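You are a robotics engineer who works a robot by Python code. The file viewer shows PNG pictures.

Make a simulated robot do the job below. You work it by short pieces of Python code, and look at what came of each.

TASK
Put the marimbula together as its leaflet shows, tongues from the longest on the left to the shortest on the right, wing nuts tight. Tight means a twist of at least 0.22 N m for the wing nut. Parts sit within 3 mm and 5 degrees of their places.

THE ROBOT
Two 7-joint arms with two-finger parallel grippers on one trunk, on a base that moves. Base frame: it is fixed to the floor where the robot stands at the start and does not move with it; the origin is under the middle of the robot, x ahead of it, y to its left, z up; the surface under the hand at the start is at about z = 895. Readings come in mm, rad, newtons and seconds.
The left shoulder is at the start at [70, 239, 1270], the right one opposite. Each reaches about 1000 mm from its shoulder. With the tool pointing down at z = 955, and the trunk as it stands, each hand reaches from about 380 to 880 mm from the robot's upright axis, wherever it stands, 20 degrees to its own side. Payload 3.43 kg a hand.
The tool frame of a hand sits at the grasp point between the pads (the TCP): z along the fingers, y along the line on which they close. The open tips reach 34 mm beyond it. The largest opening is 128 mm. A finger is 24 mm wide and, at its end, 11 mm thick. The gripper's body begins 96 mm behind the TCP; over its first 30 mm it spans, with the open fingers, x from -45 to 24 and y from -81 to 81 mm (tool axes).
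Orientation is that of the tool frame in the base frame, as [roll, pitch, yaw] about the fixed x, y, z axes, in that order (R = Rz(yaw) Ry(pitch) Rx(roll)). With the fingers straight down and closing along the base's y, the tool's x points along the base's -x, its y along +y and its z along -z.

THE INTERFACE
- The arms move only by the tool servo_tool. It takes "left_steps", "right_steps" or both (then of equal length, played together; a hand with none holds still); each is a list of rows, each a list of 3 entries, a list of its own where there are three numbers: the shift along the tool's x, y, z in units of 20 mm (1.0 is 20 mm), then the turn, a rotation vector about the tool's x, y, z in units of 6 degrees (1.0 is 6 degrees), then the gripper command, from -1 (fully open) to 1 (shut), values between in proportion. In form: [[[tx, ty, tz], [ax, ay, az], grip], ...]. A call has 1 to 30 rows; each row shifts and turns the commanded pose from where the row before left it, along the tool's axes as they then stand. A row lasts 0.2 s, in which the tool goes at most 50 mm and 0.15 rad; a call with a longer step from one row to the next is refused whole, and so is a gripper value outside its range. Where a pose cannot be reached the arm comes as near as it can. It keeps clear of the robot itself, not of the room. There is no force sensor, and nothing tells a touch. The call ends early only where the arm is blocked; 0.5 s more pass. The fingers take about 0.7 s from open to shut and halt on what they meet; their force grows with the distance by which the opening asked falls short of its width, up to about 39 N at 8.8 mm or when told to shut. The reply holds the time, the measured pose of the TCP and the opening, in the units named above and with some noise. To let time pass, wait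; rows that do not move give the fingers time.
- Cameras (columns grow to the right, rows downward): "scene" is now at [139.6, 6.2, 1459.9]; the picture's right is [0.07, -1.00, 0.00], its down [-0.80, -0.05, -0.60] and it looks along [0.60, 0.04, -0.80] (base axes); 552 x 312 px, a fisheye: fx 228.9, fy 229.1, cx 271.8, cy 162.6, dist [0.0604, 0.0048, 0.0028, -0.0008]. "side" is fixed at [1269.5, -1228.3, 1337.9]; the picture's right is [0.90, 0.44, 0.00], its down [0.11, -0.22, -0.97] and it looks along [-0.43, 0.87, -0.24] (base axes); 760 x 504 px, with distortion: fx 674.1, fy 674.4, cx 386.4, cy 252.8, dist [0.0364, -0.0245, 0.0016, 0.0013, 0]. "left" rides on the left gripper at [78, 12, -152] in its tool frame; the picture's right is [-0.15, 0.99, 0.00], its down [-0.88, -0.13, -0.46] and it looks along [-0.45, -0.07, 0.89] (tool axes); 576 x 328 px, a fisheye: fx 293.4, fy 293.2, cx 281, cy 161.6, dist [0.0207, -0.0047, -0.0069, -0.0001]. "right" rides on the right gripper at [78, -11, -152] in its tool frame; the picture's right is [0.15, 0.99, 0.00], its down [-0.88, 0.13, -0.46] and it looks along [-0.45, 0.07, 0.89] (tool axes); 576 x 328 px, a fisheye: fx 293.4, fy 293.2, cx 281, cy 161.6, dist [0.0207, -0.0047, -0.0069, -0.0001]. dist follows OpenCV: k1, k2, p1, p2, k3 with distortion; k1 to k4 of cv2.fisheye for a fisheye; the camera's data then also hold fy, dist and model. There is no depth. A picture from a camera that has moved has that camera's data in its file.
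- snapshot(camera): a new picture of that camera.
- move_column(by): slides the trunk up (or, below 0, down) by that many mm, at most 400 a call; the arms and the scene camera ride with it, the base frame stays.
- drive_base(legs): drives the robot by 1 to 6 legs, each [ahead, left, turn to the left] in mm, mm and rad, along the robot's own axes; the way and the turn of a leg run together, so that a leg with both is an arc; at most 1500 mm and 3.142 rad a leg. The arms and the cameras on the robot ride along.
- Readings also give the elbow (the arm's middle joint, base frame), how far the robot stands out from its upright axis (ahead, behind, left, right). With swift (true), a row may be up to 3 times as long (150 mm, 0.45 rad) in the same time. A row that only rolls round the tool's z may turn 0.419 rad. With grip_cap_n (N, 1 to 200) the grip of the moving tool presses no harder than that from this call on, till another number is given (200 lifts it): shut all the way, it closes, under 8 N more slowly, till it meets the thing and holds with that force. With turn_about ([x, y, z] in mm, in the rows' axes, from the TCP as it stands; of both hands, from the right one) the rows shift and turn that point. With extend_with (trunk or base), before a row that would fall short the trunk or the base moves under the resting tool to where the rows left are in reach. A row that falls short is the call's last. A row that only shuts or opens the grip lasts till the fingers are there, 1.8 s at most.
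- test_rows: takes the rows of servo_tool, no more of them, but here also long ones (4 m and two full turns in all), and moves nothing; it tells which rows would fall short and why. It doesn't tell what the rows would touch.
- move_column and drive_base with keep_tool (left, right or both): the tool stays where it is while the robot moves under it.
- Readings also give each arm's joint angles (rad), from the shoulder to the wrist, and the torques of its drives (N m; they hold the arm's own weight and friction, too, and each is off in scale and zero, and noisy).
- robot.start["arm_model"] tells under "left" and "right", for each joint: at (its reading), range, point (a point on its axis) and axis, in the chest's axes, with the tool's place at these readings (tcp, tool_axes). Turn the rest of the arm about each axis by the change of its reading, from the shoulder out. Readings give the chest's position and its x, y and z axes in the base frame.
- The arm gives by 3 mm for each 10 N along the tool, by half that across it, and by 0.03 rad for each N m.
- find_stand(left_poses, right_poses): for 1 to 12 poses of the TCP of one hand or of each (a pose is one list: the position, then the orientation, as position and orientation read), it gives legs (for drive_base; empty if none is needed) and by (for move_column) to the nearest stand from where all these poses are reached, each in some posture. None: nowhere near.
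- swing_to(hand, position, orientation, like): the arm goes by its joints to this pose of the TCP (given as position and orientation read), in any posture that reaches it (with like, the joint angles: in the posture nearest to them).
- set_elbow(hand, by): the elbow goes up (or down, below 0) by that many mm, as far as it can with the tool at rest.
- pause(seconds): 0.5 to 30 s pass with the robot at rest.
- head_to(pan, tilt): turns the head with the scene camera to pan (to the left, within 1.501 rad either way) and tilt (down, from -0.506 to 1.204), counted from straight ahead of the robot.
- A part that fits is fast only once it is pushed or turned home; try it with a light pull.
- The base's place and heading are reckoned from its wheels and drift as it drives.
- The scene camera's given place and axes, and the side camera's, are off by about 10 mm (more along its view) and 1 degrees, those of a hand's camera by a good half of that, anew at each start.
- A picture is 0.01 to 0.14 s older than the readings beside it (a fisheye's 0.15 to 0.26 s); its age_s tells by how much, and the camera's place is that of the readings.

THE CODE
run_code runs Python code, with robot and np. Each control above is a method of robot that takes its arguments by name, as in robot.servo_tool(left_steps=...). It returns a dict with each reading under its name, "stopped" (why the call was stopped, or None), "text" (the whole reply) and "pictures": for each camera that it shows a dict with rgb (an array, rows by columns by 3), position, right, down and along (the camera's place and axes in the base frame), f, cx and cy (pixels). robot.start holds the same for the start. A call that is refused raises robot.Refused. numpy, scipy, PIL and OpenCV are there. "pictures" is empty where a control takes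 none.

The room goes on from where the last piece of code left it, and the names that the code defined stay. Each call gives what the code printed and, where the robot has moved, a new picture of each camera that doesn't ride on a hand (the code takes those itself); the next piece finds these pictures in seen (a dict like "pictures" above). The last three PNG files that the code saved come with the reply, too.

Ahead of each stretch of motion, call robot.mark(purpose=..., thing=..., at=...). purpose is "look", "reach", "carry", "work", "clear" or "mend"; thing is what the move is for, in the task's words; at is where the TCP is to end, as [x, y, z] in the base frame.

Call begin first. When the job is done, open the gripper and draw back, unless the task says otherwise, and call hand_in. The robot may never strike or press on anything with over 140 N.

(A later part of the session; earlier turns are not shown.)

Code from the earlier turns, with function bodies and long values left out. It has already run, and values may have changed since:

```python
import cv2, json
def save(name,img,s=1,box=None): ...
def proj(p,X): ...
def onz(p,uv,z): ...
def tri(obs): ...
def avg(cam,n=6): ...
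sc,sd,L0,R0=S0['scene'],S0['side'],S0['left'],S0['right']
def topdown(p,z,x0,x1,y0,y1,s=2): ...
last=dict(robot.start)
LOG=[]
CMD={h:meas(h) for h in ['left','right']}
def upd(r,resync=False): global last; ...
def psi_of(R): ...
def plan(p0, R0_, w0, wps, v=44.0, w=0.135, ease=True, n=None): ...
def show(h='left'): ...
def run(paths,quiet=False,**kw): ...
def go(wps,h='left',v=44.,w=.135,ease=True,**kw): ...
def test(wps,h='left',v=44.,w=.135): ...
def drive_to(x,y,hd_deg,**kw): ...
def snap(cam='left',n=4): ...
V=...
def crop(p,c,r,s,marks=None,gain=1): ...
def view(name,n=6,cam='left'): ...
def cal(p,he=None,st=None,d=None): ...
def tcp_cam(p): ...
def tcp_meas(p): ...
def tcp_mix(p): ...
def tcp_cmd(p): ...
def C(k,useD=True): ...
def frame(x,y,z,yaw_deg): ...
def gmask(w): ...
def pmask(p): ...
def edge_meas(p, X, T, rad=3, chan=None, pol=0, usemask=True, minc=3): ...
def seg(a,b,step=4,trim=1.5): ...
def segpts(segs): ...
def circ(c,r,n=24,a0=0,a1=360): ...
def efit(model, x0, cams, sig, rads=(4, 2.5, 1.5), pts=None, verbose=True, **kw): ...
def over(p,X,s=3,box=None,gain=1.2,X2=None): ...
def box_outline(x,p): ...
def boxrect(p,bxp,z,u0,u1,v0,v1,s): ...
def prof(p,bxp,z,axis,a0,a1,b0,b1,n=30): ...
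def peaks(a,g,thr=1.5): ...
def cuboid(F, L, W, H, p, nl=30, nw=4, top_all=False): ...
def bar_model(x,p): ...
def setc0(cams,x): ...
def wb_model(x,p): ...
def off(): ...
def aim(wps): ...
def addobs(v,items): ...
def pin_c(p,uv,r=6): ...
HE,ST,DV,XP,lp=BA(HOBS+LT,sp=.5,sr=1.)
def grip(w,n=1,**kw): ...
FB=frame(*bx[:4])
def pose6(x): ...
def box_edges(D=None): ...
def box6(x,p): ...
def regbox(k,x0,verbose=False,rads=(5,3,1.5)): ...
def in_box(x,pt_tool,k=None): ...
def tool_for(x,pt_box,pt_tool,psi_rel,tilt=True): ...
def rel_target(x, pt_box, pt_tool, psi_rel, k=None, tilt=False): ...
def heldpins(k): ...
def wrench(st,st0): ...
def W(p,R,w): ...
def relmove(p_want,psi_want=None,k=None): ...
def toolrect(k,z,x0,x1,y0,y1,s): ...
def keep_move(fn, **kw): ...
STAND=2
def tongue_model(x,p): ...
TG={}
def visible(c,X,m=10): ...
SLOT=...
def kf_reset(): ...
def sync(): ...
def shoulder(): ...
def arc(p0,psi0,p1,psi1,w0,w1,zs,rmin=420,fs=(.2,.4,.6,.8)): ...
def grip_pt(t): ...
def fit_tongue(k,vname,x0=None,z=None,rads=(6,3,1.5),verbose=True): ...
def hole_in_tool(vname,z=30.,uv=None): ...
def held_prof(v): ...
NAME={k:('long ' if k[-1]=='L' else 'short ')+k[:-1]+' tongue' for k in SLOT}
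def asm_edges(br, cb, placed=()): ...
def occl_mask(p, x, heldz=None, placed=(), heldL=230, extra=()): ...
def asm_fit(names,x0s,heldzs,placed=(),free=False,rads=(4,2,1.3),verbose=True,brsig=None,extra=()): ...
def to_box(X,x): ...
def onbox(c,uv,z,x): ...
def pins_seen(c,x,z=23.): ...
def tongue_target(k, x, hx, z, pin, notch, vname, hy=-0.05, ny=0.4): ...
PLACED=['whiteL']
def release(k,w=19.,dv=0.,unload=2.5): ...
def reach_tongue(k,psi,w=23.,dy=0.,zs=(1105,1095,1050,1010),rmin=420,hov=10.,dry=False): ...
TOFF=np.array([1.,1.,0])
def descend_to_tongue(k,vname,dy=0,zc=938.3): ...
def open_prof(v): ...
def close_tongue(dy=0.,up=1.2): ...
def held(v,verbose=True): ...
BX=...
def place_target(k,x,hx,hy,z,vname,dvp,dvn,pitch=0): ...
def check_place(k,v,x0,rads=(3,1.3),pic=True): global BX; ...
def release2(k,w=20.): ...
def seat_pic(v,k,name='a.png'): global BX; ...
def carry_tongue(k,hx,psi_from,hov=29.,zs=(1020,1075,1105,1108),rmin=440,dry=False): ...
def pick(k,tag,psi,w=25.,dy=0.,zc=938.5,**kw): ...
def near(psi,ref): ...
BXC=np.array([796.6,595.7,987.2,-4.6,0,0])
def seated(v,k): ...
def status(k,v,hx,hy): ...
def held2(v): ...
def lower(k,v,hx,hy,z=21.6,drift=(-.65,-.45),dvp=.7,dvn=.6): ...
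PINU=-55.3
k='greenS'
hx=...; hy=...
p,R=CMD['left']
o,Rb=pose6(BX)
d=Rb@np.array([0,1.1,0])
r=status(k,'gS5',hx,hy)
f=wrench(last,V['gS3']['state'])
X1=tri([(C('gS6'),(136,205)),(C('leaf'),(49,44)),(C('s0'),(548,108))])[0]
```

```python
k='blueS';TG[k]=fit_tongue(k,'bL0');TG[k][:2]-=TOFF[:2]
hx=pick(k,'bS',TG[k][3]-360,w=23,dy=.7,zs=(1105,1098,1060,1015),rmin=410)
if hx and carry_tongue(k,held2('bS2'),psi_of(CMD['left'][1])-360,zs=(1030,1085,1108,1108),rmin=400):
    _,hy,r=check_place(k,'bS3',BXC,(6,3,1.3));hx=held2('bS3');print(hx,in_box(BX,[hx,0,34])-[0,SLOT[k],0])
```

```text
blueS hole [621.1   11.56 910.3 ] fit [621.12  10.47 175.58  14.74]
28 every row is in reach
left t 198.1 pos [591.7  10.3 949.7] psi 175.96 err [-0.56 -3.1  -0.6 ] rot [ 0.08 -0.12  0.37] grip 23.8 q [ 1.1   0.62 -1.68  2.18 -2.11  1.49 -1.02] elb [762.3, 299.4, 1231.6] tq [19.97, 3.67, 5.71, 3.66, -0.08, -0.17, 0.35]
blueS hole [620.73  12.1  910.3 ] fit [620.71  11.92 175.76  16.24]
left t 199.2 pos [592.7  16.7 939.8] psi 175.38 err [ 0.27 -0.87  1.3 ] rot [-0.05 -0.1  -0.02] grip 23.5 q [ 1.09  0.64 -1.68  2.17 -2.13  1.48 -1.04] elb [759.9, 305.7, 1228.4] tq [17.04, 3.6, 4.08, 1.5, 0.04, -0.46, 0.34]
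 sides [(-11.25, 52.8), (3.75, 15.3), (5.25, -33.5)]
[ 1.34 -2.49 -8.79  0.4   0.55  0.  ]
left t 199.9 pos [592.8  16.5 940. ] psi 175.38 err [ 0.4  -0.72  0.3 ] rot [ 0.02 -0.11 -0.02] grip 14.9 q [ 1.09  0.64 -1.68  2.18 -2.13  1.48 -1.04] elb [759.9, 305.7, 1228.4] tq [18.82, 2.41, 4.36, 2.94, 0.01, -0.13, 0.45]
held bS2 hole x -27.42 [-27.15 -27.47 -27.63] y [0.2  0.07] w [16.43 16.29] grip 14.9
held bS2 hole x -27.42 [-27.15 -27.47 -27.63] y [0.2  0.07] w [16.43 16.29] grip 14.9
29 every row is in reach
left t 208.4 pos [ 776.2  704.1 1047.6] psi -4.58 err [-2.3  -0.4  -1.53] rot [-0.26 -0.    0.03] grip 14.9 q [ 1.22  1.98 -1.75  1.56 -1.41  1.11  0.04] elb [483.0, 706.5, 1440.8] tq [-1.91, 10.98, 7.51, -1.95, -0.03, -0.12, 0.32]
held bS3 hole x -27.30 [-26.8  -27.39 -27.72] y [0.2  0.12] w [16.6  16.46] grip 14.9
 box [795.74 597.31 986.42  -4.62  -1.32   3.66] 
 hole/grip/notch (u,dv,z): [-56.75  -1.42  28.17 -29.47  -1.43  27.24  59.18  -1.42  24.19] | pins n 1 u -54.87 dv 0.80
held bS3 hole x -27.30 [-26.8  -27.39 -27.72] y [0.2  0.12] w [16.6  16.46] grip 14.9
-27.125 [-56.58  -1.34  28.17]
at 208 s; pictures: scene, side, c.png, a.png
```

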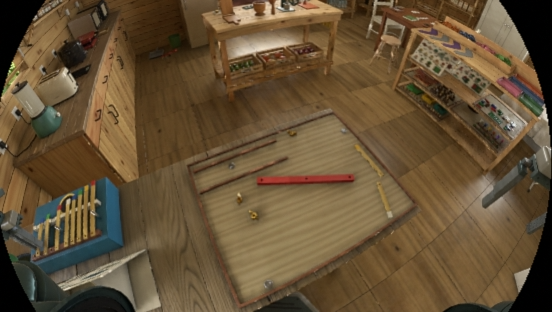

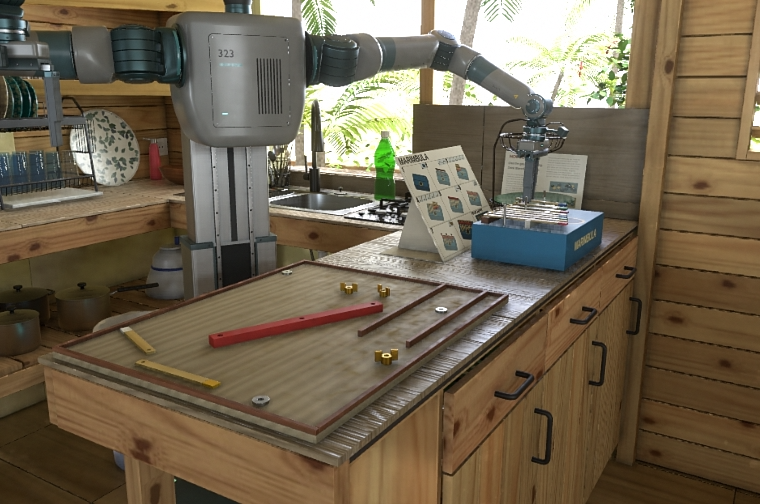

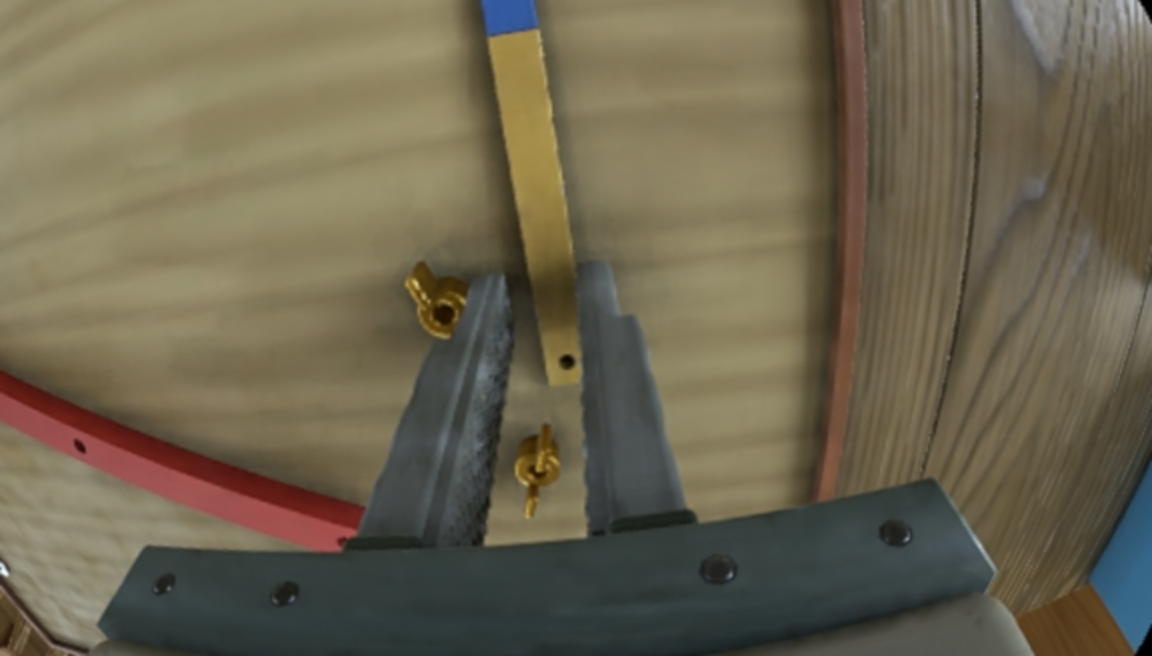

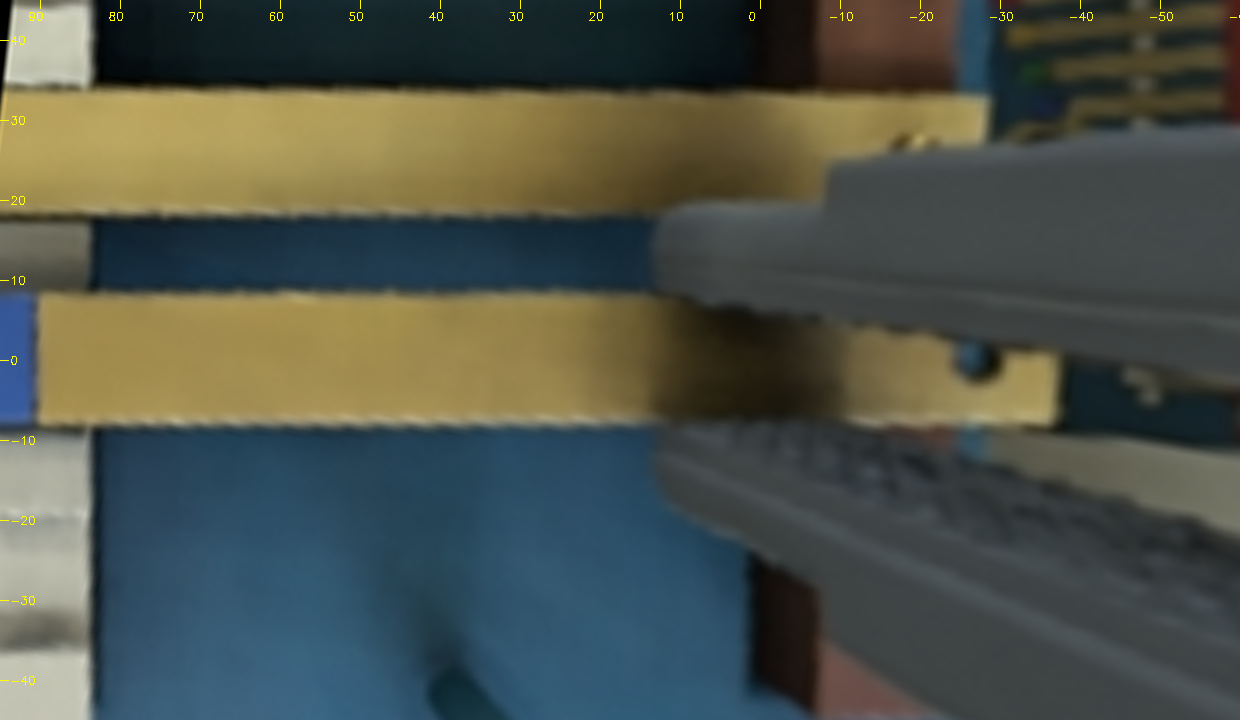

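```python
hx=-27.4
def finish(k,tag,hx,hy,dvp=1.1,dvn=.7,n0=3):
    v=tag+str(n0);r=in_box(BX,[[hx,hy*.5,34],[hx+116,hy,34]],v)-[0,SLOT[k],0];i=n0
    if np.hypot(r[0,0]-PINU,r[0,1]-dvp)>1.2:
        lower(k,v,hx,hy,z=24.6,drift=(0,-.2),dvp=dvp,dvn=dvn);i+=1;v=tag+str(i);r=status(k,v,hx,hy)
        if np.hypot(r[0,0]-PINU,r[0,1]-dvp)>2.0: return False
        lower(k,v,hx,hy,z=21.0,drift=(0,-.1),dvp=dvp,dvn=dvn)
    else: lower(k,v,hx,hy,z=20.6,drift=(-.3,-.7),dvp=dvp,dvn=dvn)
    i+=1;v=tag+str(i);r=status(k,v,hx,hy);f=wrench(last,V[tag+str(n0)]['state']);print(f)
    if r[0,2]<23.0 and f[2]>-6.5 and np.hypot(r[0,0]-PINU,r[0,1]-dvp)<1.1 and abs(r[1,1]-dvn)<1.0:
        release2(k);seat_pic(tag+'9',k,'b.png');return seated(tag+'9',k)
    return False
print(finish(k,'bS',hx,hy))
```

```text
left t 209.4 pos [ 780.3  706.3 1045.7] psi -4.70 err [ 0.35 -0.69  0.4 ] rot [-0.25  0.    0.06] grip 14.7 q [ 1.22  1.97 -1.76  1.54 -1.4   1.11  0.03] elb [484.8, 707.5, 1440.6] tq [-1.24, 11.34, 5.68, -2.82, 0.11, -0.16, 0.48]
held bS4 hole x -27.29 [-26.73 -27.39 -27.73] y [0.19 0.13] w [16.56 16.45] grip 14.7
 box [797.19 597.18 986.01  -4.73  -0.99   1.84] 
 hole/grip/notch (u,dv,z): [-54.44   1.07  26.75 -27.17   1.06  25.77  61.49   1.06  22.56] | pins n 1 u -55.11 dv 0.58
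 -> hole [-54.55   1.07  26.76] notch [61.37  1.06 22.57]
left t 210.4 pos [ 779.3  706.4 1041.6] psi -4.64 err [ 0.1  -0.67  2.06] rot [-0.23 -0.52  0.27] grip 14.7 q [ 1.22  1.97 -1.77  1.54 -1.4   1.09  0.02] elb [488.1, 709.0, 1436.2] tq [-1.93, 11.84, 5.07, -2.78, -0.28, 0.25, 0.45]
held bS5 hole x -30.38 [-30.51 -31.36 -29.27] y [0.18 0.1 ] w [16.52 16.37] grip 14.7
 box [797.19 596.99 986.6   -4.57   1.4   -1.09] 
 hole/grip/notch (u,dv,z): [-57.87   1.52  21.81 -27.5    1.45  20.89  58.08   1.29  18.32] | pins n 1 u -54.84 dv 0.41
 -> hole [-54.89   1.5   21.72] notch [61.06  1.27 18.23]
[-1.09  2.66 -4.71 -0.24  0.09  0.14]
left t 211.1 pos [ 779.3  707.2 1039.4] psi -4.64 err [ 0.1   0.13 -0.14] rot [-0.06  0.16  0.26] grip 19.8 q [ 1.22  1.96 -1.77  1.54 -1.4   1.09  0.03] elb [493.2, 709.6, 1440.7] tq [-1.3, 11.59, 6.22, -2.0, -0.04, 0.06, 0.39]
 end/hole [(-66.25, 48.1), (-60.0, -39.9), (-57.75, 18.1), (-55.5, -28.0), (-52.5, 38.3)] 
 sides at notch [(97.75, -128.2), (99.25, 74.3), (116.25, 54.5)] 
 sides mid [(99.25, 60.3), (114.5, 16.0), (115.75, -71.5)]
 hole front edge at -52.5 37.21582611698797
True
at 211 s; pictures: scene, side, a.png, b.png
```

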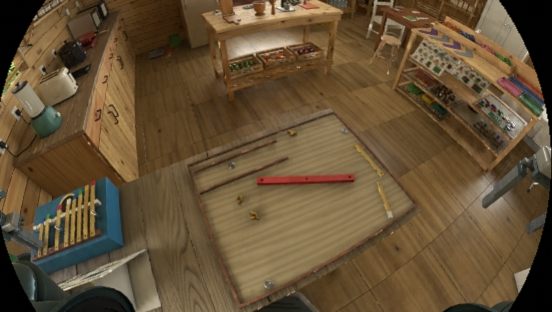

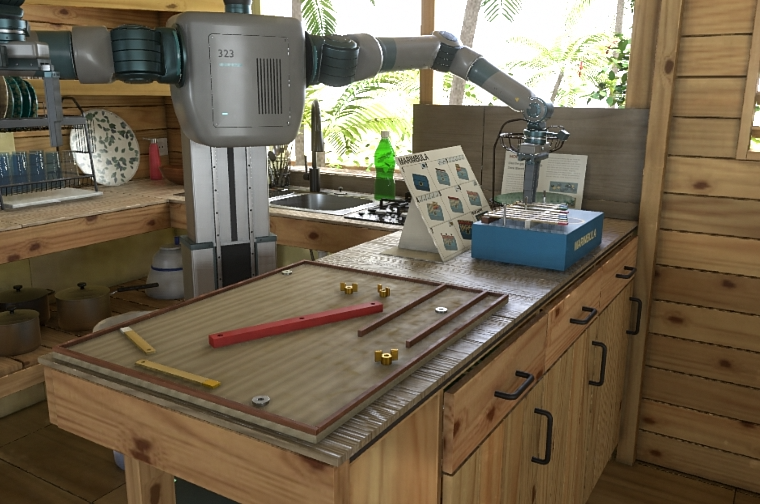

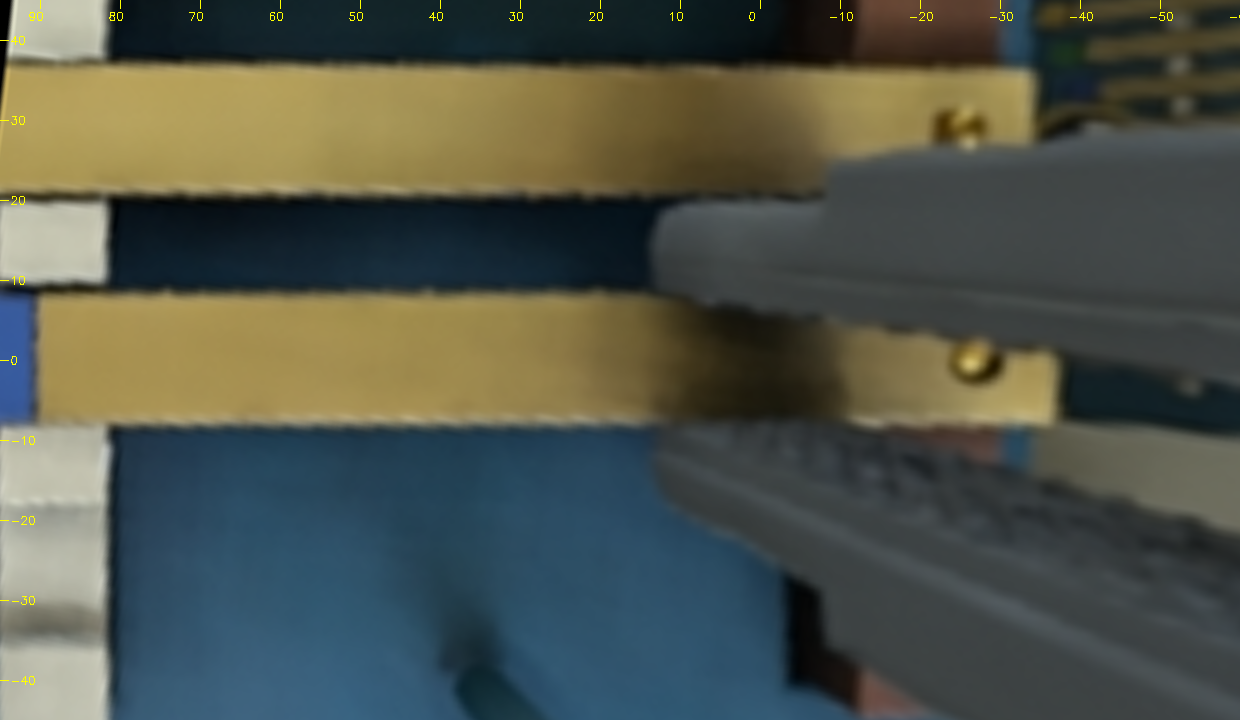

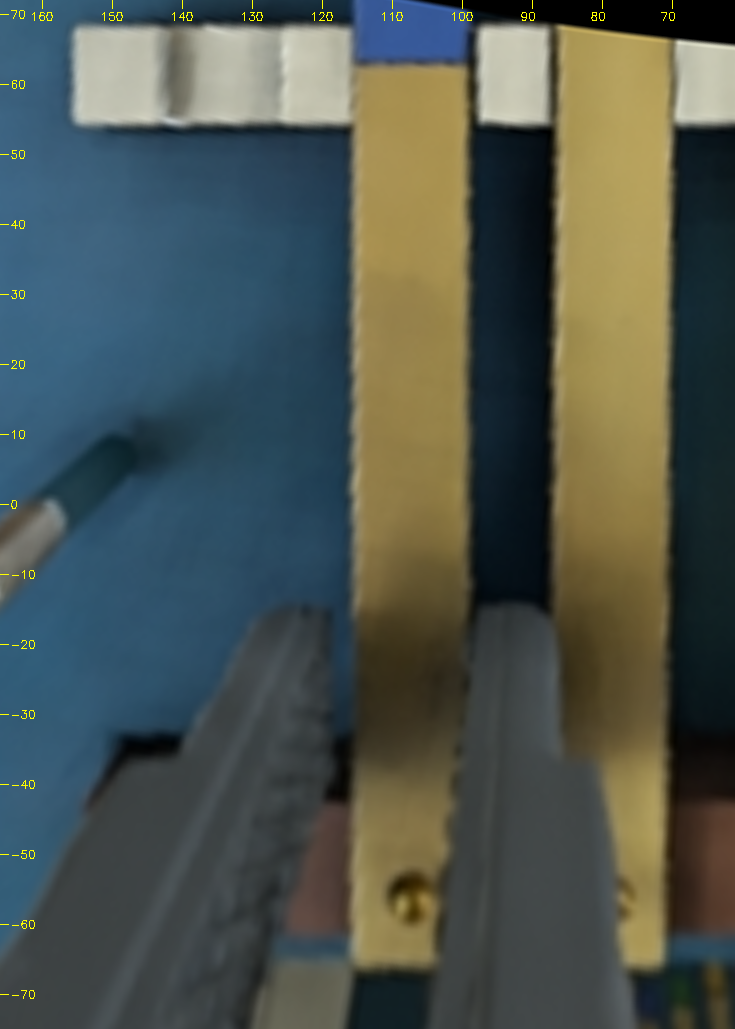

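```python
import inspect
show()
print(PLACED)
print(last['text'][:3000])
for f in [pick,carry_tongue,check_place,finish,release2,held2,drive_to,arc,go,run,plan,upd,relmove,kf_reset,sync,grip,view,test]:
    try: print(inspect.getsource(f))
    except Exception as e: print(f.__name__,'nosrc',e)
```

```text
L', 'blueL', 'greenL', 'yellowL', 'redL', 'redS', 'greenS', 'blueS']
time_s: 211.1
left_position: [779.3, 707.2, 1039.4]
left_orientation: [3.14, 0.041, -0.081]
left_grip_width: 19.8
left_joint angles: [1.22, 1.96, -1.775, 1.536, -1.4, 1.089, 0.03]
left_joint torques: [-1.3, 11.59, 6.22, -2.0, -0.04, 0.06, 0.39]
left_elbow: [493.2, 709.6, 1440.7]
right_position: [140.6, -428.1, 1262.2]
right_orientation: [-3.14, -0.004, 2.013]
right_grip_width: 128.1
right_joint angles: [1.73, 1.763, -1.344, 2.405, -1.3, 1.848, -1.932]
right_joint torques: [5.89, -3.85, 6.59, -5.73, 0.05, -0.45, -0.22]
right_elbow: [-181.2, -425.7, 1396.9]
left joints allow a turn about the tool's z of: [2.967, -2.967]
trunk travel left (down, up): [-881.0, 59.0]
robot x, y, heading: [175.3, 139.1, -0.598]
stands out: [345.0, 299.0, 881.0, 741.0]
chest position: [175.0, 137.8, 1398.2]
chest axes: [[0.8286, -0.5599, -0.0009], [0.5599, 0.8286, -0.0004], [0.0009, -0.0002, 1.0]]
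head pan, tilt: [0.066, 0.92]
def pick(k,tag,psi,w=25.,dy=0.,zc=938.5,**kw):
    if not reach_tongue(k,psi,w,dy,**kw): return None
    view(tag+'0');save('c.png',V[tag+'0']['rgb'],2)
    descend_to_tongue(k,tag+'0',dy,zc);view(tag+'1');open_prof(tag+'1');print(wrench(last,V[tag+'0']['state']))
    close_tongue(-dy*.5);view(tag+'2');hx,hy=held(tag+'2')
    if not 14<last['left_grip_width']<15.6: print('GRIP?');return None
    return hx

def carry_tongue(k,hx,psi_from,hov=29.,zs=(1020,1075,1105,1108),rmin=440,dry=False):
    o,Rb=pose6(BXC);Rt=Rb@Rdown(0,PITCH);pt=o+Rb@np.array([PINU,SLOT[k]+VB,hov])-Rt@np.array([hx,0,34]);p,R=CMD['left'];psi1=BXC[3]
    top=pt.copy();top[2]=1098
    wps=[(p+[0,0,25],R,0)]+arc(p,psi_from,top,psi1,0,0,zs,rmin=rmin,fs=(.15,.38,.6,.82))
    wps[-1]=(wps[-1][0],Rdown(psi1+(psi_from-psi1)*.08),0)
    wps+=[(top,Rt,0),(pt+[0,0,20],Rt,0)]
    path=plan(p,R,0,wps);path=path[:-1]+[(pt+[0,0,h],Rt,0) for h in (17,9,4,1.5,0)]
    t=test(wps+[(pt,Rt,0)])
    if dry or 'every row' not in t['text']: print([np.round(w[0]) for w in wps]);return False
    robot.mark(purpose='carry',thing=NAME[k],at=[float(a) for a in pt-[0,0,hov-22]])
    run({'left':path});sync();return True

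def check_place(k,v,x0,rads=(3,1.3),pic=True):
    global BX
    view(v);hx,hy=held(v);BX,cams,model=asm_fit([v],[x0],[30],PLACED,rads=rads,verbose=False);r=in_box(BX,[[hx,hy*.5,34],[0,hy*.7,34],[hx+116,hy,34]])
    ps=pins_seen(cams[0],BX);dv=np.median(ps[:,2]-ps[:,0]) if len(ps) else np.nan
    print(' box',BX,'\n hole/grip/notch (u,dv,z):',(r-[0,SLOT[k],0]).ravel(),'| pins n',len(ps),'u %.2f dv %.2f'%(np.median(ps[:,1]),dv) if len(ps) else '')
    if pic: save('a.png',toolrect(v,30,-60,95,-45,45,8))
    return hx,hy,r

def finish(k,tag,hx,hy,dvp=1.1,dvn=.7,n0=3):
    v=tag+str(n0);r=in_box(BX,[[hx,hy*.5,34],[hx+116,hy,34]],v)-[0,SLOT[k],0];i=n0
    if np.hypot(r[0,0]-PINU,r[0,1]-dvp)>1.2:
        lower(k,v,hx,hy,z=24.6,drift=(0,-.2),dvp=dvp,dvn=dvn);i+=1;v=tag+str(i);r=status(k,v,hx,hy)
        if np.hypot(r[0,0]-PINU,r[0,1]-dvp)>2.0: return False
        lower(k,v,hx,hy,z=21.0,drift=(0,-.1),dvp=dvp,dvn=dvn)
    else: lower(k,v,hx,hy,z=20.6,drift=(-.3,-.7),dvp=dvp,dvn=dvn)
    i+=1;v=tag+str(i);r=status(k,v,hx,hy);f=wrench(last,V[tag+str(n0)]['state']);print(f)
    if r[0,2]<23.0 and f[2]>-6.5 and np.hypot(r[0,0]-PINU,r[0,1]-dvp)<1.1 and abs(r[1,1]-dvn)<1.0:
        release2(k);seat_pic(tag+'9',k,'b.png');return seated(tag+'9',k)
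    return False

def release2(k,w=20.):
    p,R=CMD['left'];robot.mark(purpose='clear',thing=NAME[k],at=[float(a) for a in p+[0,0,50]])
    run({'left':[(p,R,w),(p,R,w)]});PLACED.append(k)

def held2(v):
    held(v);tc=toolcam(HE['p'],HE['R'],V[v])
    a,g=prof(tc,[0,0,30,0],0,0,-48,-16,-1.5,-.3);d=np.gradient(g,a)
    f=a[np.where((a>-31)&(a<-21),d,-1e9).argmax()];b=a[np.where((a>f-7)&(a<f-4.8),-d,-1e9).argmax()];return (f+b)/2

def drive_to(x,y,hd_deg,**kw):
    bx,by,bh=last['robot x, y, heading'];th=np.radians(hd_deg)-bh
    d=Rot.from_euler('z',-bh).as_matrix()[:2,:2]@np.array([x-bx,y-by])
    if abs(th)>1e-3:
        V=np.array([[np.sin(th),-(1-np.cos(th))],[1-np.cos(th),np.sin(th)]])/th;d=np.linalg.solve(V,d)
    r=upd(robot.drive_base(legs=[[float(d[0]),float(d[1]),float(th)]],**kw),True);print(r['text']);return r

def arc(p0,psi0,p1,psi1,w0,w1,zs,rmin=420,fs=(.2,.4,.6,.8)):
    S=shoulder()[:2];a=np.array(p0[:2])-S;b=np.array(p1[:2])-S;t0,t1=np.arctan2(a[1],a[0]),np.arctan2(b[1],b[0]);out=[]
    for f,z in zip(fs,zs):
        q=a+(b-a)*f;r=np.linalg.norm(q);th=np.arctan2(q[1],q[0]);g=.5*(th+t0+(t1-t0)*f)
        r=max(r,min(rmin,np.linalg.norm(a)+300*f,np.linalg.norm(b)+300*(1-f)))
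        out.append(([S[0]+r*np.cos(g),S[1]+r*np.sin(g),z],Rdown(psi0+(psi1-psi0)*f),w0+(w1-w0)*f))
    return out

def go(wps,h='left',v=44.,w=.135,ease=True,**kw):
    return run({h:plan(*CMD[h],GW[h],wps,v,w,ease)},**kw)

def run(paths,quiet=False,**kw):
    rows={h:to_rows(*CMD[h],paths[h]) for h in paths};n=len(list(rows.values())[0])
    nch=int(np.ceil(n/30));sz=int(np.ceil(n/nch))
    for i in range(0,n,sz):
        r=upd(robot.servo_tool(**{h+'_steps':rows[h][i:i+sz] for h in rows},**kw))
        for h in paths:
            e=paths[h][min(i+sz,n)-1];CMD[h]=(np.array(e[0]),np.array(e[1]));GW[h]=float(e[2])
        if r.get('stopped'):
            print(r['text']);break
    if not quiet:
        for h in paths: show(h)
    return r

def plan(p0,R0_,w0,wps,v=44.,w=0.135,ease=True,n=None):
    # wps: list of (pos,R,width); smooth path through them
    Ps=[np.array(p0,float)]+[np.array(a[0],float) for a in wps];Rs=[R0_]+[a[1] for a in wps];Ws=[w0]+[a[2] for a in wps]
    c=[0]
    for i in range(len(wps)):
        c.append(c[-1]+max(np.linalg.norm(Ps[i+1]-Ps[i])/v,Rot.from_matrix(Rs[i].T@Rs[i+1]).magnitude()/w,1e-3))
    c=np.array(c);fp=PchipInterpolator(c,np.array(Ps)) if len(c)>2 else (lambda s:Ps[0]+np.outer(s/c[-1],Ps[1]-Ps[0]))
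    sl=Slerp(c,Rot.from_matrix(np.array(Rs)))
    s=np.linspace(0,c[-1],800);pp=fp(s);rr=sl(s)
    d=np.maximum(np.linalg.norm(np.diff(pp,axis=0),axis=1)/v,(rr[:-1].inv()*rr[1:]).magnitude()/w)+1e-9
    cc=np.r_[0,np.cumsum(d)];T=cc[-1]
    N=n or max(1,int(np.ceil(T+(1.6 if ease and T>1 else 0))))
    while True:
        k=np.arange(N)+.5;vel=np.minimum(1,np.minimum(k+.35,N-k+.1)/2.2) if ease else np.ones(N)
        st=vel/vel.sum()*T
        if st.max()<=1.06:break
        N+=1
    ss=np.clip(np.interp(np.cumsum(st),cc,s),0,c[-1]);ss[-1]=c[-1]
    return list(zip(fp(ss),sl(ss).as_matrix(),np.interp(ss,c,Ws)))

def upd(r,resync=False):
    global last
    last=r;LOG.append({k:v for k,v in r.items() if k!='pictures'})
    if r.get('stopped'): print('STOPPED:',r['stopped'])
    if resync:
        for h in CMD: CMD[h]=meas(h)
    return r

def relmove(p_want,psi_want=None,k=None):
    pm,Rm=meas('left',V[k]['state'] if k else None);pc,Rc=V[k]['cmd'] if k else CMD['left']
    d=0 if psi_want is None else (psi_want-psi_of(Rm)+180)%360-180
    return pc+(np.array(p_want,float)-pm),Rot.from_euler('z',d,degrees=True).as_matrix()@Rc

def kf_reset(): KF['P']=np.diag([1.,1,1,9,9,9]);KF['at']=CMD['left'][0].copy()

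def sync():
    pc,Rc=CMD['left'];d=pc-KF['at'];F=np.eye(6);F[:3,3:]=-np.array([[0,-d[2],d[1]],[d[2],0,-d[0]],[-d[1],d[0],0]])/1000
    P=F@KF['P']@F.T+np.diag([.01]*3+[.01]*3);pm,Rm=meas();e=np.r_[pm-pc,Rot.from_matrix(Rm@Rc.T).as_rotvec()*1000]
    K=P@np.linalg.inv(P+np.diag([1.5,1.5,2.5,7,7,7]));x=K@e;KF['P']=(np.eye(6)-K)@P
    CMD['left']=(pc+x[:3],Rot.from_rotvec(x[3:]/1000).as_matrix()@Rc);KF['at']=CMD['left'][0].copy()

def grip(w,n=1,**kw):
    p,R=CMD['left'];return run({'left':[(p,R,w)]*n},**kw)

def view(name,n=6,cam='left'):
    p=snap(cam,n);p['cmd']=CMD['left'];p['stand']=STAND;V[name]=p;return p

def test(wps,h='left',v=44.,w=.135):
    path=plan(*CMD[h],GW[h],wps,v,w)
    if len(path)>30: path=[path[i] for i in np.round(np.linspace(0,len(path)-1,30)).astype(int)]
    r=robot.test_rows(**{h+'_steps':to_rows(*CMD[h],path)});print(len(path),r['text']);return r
at 211 s; pictures: none, as the robot has not moved
```

```python
print(TG,SLOT,NAME,STAND,ST)
prev=None
for l in LOG:
    k=tuple(np.round(l['robot x, y, heading'],2))
    if prev is None or np.linalg.norm(np.array(k[:2])-prev[:2])>3: print(l['time_s'],k,l['chest position'],l['left_position'])
    prev=np.array(k)
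```

```text
{'redL': array([480.29,  55.04, 910.3 ,  -4.24, 222.  ]), 'yellowL': array([ 787.99, -219.92,  910.3 ,  -98.77,  213.  ]), 'greenL': array([491.8 , -50.21, 910.3 , -88.68, 204.  ]), 'blueL': array([642.13,  72.7 , 910.3 , 177.05, 195.  ]), 'whiteL': array([ 421.59, -108.79,  910.3 ,  -94.39,  186.  ]), 'redS': array([744.3 , -66.27, 922.4 , -94.29, 177.  ]), 'yellowS': array([ 489.41, -508.39,  910.3 ,   -4.24,  168.  ]), 'greenS': array([ 379.16, -180.29,  910.3 ,  -94.23,  159.  ]), 'blueS': array([620.71,  11.92, 910.3 , 175.76, 150.  ]), 'whiteS': array([ 458.02, -467.15,  910.3 ,  154.37,  141.  ])} {'redL': -134, 'yellowL': -106, 'greenL': -78, 'blueL': -50, 'whiteL': -22, 'redS': 22, 'yellowS': 50, 'greenS': 78, 'blueS': 106, 'whiteS': 134} {'redL': 'long red tongue', 'yellowL': 'long yellow tongue', 'greenL': 'long green tongue', 'blueL': 'long blue tongue', 'whiteL': 'long white tongue', 'redS': 'short red tongue', 'yellowS': 'short yellow tongue', 'greenS': 'short green tongue', 'blueS': 'short blue tongue', 'whiteS': 'short white tongue'} 2 {0: array([-0.88, -1.36,  4.24]), 1: array([0., 0., 0.]), 2: array([0., 0., 0.])}
1.7 (np.float64(-1.1), np.float64(0.4), np.float64(0.0)) [4.4, -0.3, 1349.9] [648.2, 316.0, 1307.9]
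8.2 (np.float64(183.2), np.float64(-12.8), np.float64(-0.6)) [189.3, -14.8, 1351.3] [896.7, -113.0, 1309.5]
66.6 (np.float64(175.3), np.float64(139.2), np.float64(-0.6)) [175.3, 138.8, 1350.6] [852.2, 592.0, 1087.5]
at 211 s; pictures: none, as the robot has not moved
```

```python
view('n0');save('a.png',V['n0']['rgb'],2)
s=snap('scene',3);save('b.png',s['rgb'],2)
s2=snap('side',3);save('c.png',s2['rgb'],2)
print(list(V.keys()))
```

```text
['box1', 'leaf', 't1', 's1', 's0', 't2', 'pb0', 'pb1', 'pb2', 'pb3', 'pb4', 'pb5', 'pb6', 'pb7', 'pb8', 'pb9', 'pb10', 'wb0', 'wb1', 'wb2', 'wb3', 'wb4', 'a0', 'wL0', 'wL1', 'wL2', 'wL3', 'wL4', 'wL5', 'wL6', 'bL0', 'bL1', 'bL2', 'bL3', 'bL4', 'bL5', 'bL6', 'gL0', 'gL1', 'gL2', 'gL3', 'gL4', 'gL5', 'yL0', 'yL1', 'yL2', 'yL3', 'yL4', 'yL5', 'yL6', 'rL0', 'rL1', 'rL2', 'rL3', 'rL4', 'rL5', 'rS0', 'rS1', 'rS2', 'rS3', 'rS4', 'rS5', 'rS6', 'rS7', 'rS8', 'rS9', 'gS0', 'gS1', 'gS2', 'gS3', 'gS4', 'gS5', 'gS6', 'bS0', 'bS1', 'bS2', 'bS3', 'bS4', 'bS5', 'bS9', 'n0']
at 211 s; pictures: a.png, b.png, c.png
```

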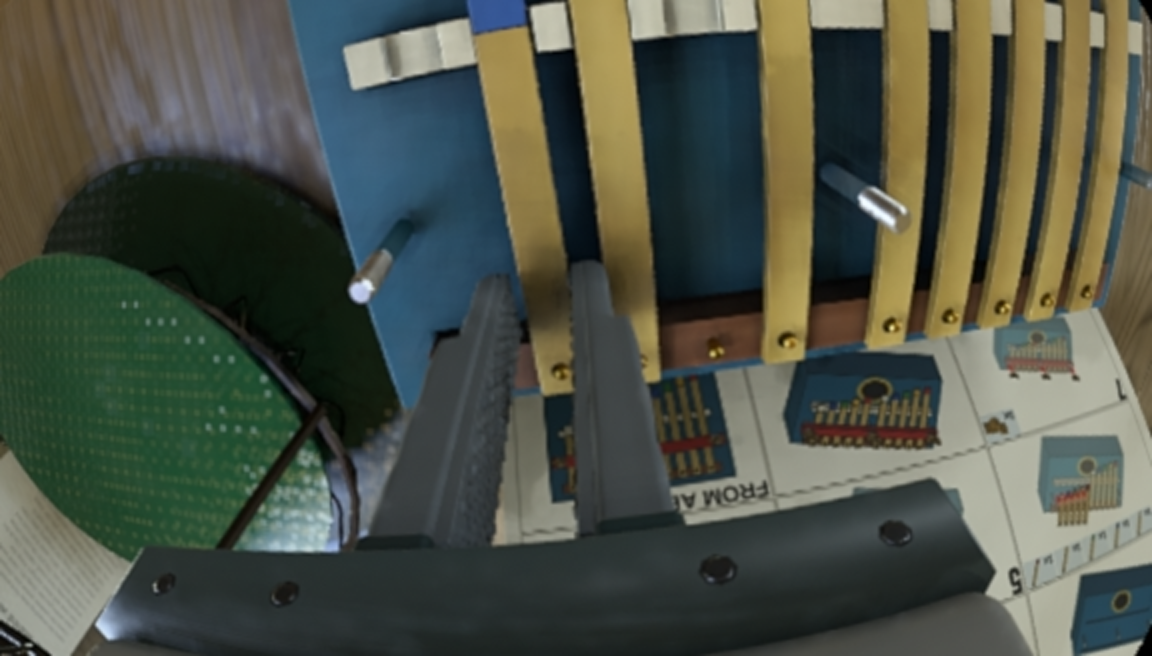

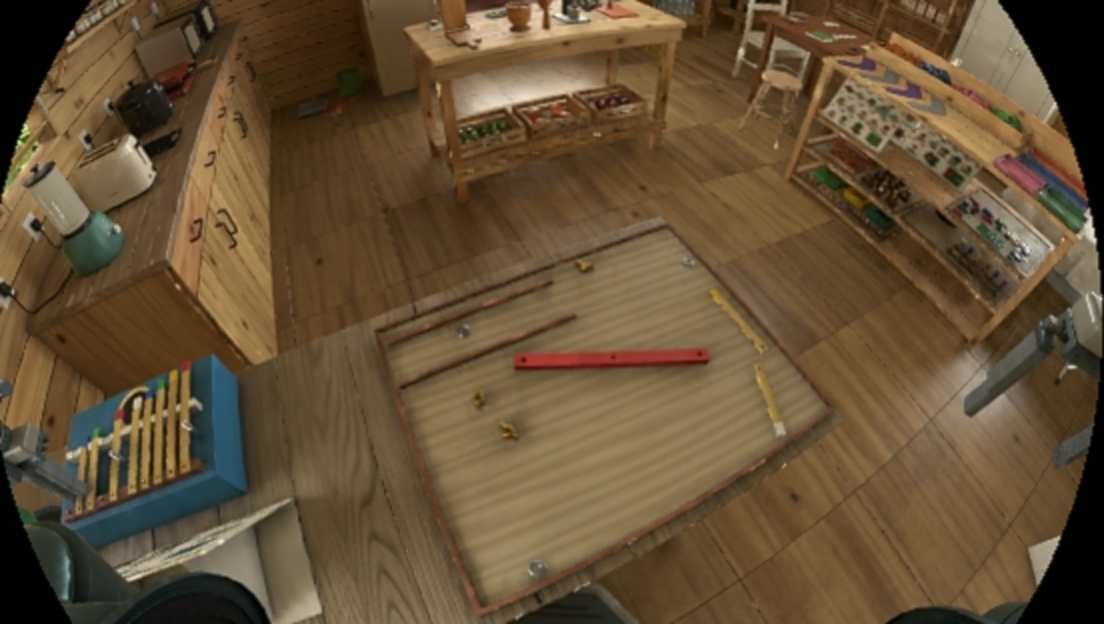

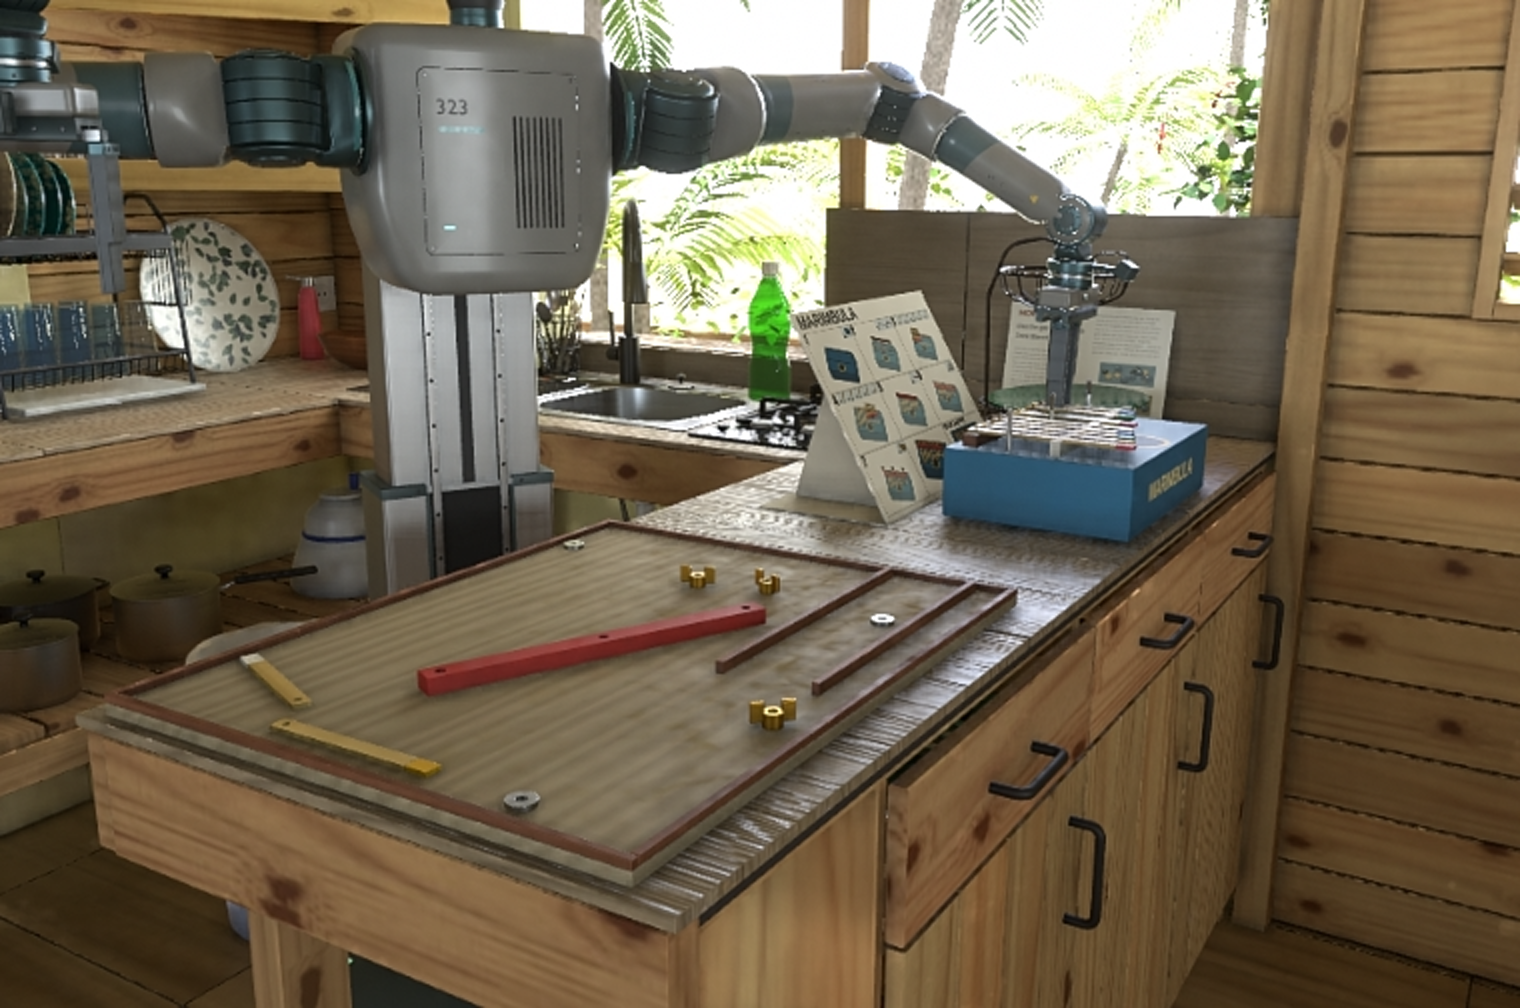

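```python
s2=snap('side',8);save('a.png',cv2.resize(s2['rgb'][315:440,30:350],None,fx=4,fy=4,interpolation=cv2.INTER_CUBIC))
for k in ['t1','t2','s0','s1']:
    print(k,V[k]['position'],V[k]['along'],V[k]['stand'],V[k]['rgb'].shape)
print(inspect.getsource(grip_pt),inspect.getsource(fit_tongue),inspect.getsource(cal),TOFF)
save('b.png',topdown(C('t1'),910,380,800,-600,-380,3))
save('c.png',topdown(C('t2'),910,380,800,-600,-380,3))
```

```text
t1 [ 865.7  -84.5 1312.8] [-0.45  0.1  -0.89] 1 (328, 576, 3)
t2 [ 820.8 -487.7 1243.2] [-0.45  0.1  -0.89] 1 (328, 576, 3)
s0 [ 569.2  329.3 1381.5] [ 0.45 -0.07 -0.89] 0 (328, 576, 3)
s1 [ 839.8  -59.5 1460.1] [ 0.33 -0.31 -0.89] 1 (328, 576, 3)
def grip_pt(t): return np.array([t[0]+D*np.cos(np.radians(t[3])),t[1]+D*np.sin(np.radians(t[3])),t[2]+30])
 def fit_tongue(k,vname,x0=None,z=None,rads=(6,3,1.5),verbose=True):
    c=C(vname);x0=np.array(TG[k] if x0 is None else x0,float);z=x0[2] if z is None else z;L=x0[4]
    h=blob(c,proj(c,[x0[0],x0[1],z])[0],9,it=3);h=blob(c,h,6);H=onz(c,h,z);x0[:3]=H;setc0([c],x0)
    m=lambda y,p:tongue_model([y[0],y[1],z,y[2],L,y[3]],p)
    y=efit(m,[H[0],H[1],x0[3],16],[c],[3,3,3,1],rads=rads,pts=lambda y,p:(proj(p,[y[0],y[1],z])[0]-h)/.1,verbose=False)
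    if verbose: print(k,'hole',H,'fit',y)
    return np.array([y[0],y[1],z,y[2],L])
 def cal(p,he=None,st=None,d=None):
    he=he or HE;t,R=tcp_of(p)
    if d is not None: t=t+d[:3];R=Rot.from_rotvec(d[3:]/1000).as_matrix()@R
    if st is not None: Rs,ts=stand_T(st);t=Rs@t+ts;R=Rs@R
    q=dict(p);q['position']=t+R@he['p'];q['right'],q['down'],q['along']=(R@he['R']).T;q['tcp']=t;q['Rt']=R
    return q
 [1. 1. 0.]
at 211 s; pictures: a.png, b.png, c.png
```

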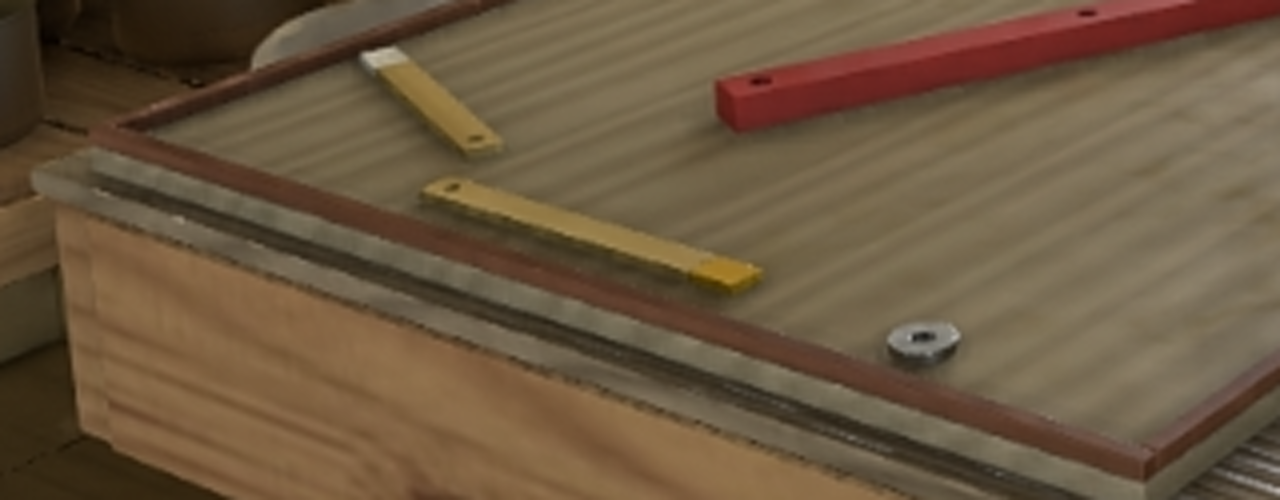

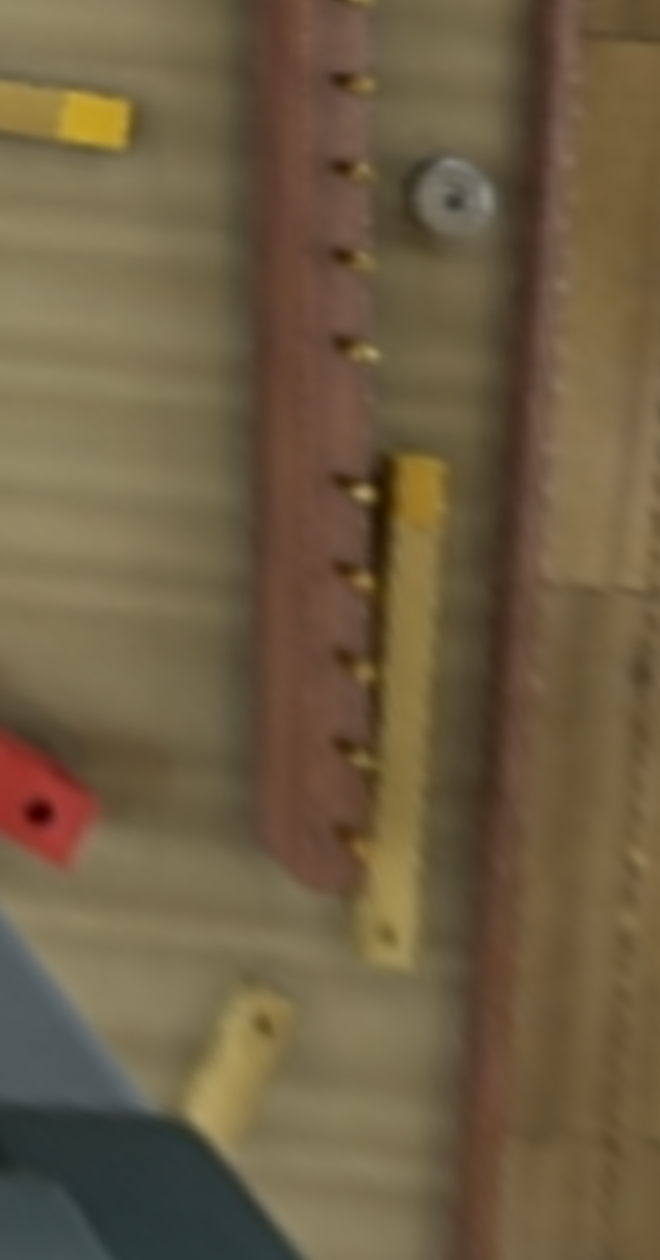

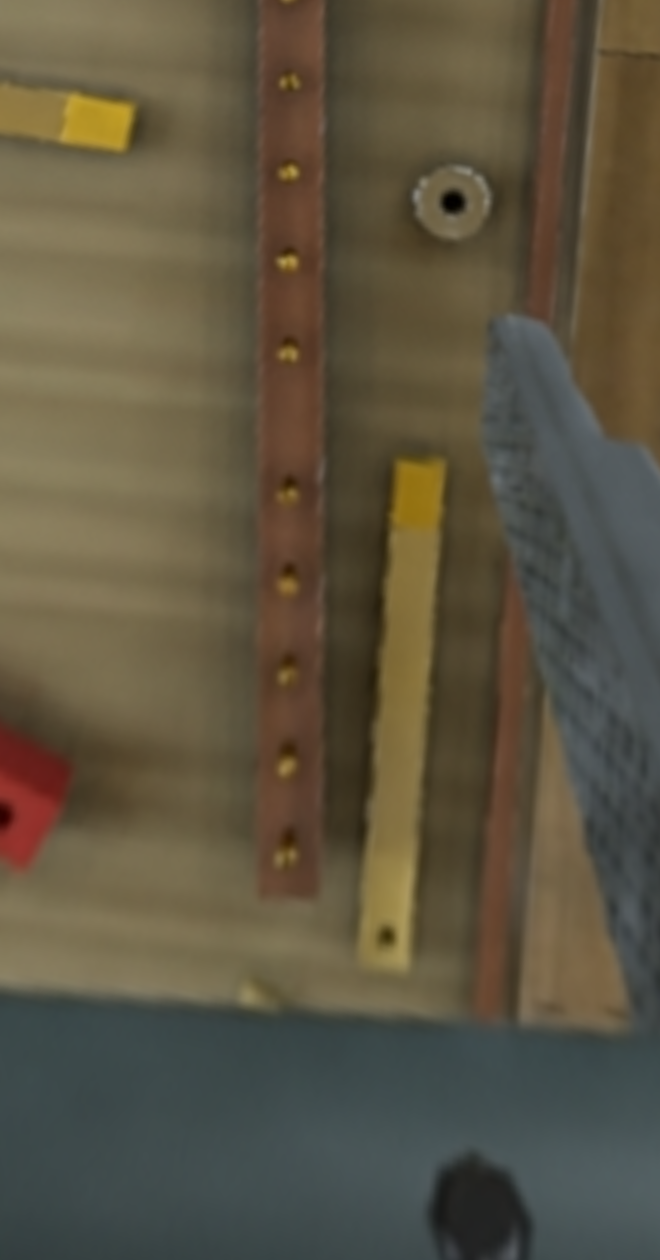

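```python
p,R=CMD['left'];q=p.copy();q[2]=1108
robot.mark(purpose='clear',thing='short blue tongue',at=[float(a) for a in q])
go([(p+[0,0,25],R,20),(q,R,22)])
robot.mark(purpose='reach',thing='short yellow tongue',at=[518.,-510.,940.])
r=drive_to(176,-15,-34.25)
STAND=3;ST[3]=np.zeros(3);kf_reset()
view('B0');save('a.png',V['B0']['rgb'],2)
BX,cams,model=asm_fit(['B0'],[BXC],[None],PLACED,rads=(9,5,3,1.3));print(BX,shoulder())
```

```text
left t 212.8 pos [ 778.9  707.6 1109.7] psi -4.64 err [-0.3   0.53  1.7 ] rot [-0.01  0.04  0.26] grip 21.8 q [ 1.25  2.02 -1.62  1.58 -1.42  1.27  0.04] elb [464.5, 712.9, 1454.0] tq [-1.97, 10.49, 7.26, -2.13, 0.06, 0.0, 0.32]
time_s: 214.7
left_position: [781.1, 546.7, 1110.0]
left_orientation: [-3.139, 0.038, -0.081]
left_grip_width: 21.8
left_joint angles: [1.246, 2.023, -1.616, 1.58, -1.424, 1.271, 0.04]
left_joint torques: [-2.28, 10.63, 7.37, -1.78, -0.08, -0.03, 0.41]
left_elbow: [468.3, 554.6, 1455.6]
right_position: [142.6, -588.5, 1261.2]
right_orientation: [-3.141, -0.005, 2.012]
right_grip_width: 128.1
right_joint angles: [1.723, 1.768, -1.354, 2.409, -1.311, 1.838, -1.936]
right_joint torques: [5.08, -3.56, 7.88, -5.69, 0.26, -0.31, -0.26]
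right_elbow: [-183.1, -580.5, 1404.9]
trunk travel left (down, up): [-884.0, 56.0]
robot x, y, heading: [177.0, -17.8, -0.597]
stands out: [347.0, 299.0, 879.0, 742.0]
chest position: [177.6, -21.4, 1402.7]
chest axes: [[0.8279, -0.5609, -0.0016], [0.5609, 0.8279, 0.0006], [0.001, -0.0014, 1.0]]
head pan, tilt: [0.065, 0.92]
fit [797.55 591.96 989.17  -4.77   5.51   4.51] 
 sd [0.05 0.09 0.1  0.03 0.9  0.94] med [(188, 0.2)]
[797.55 591.96 989.17  -4.77   5.51   4.51] [ 365.03  140.07 1402.74]
at 215 s; pictures: scene, side, a.png
```

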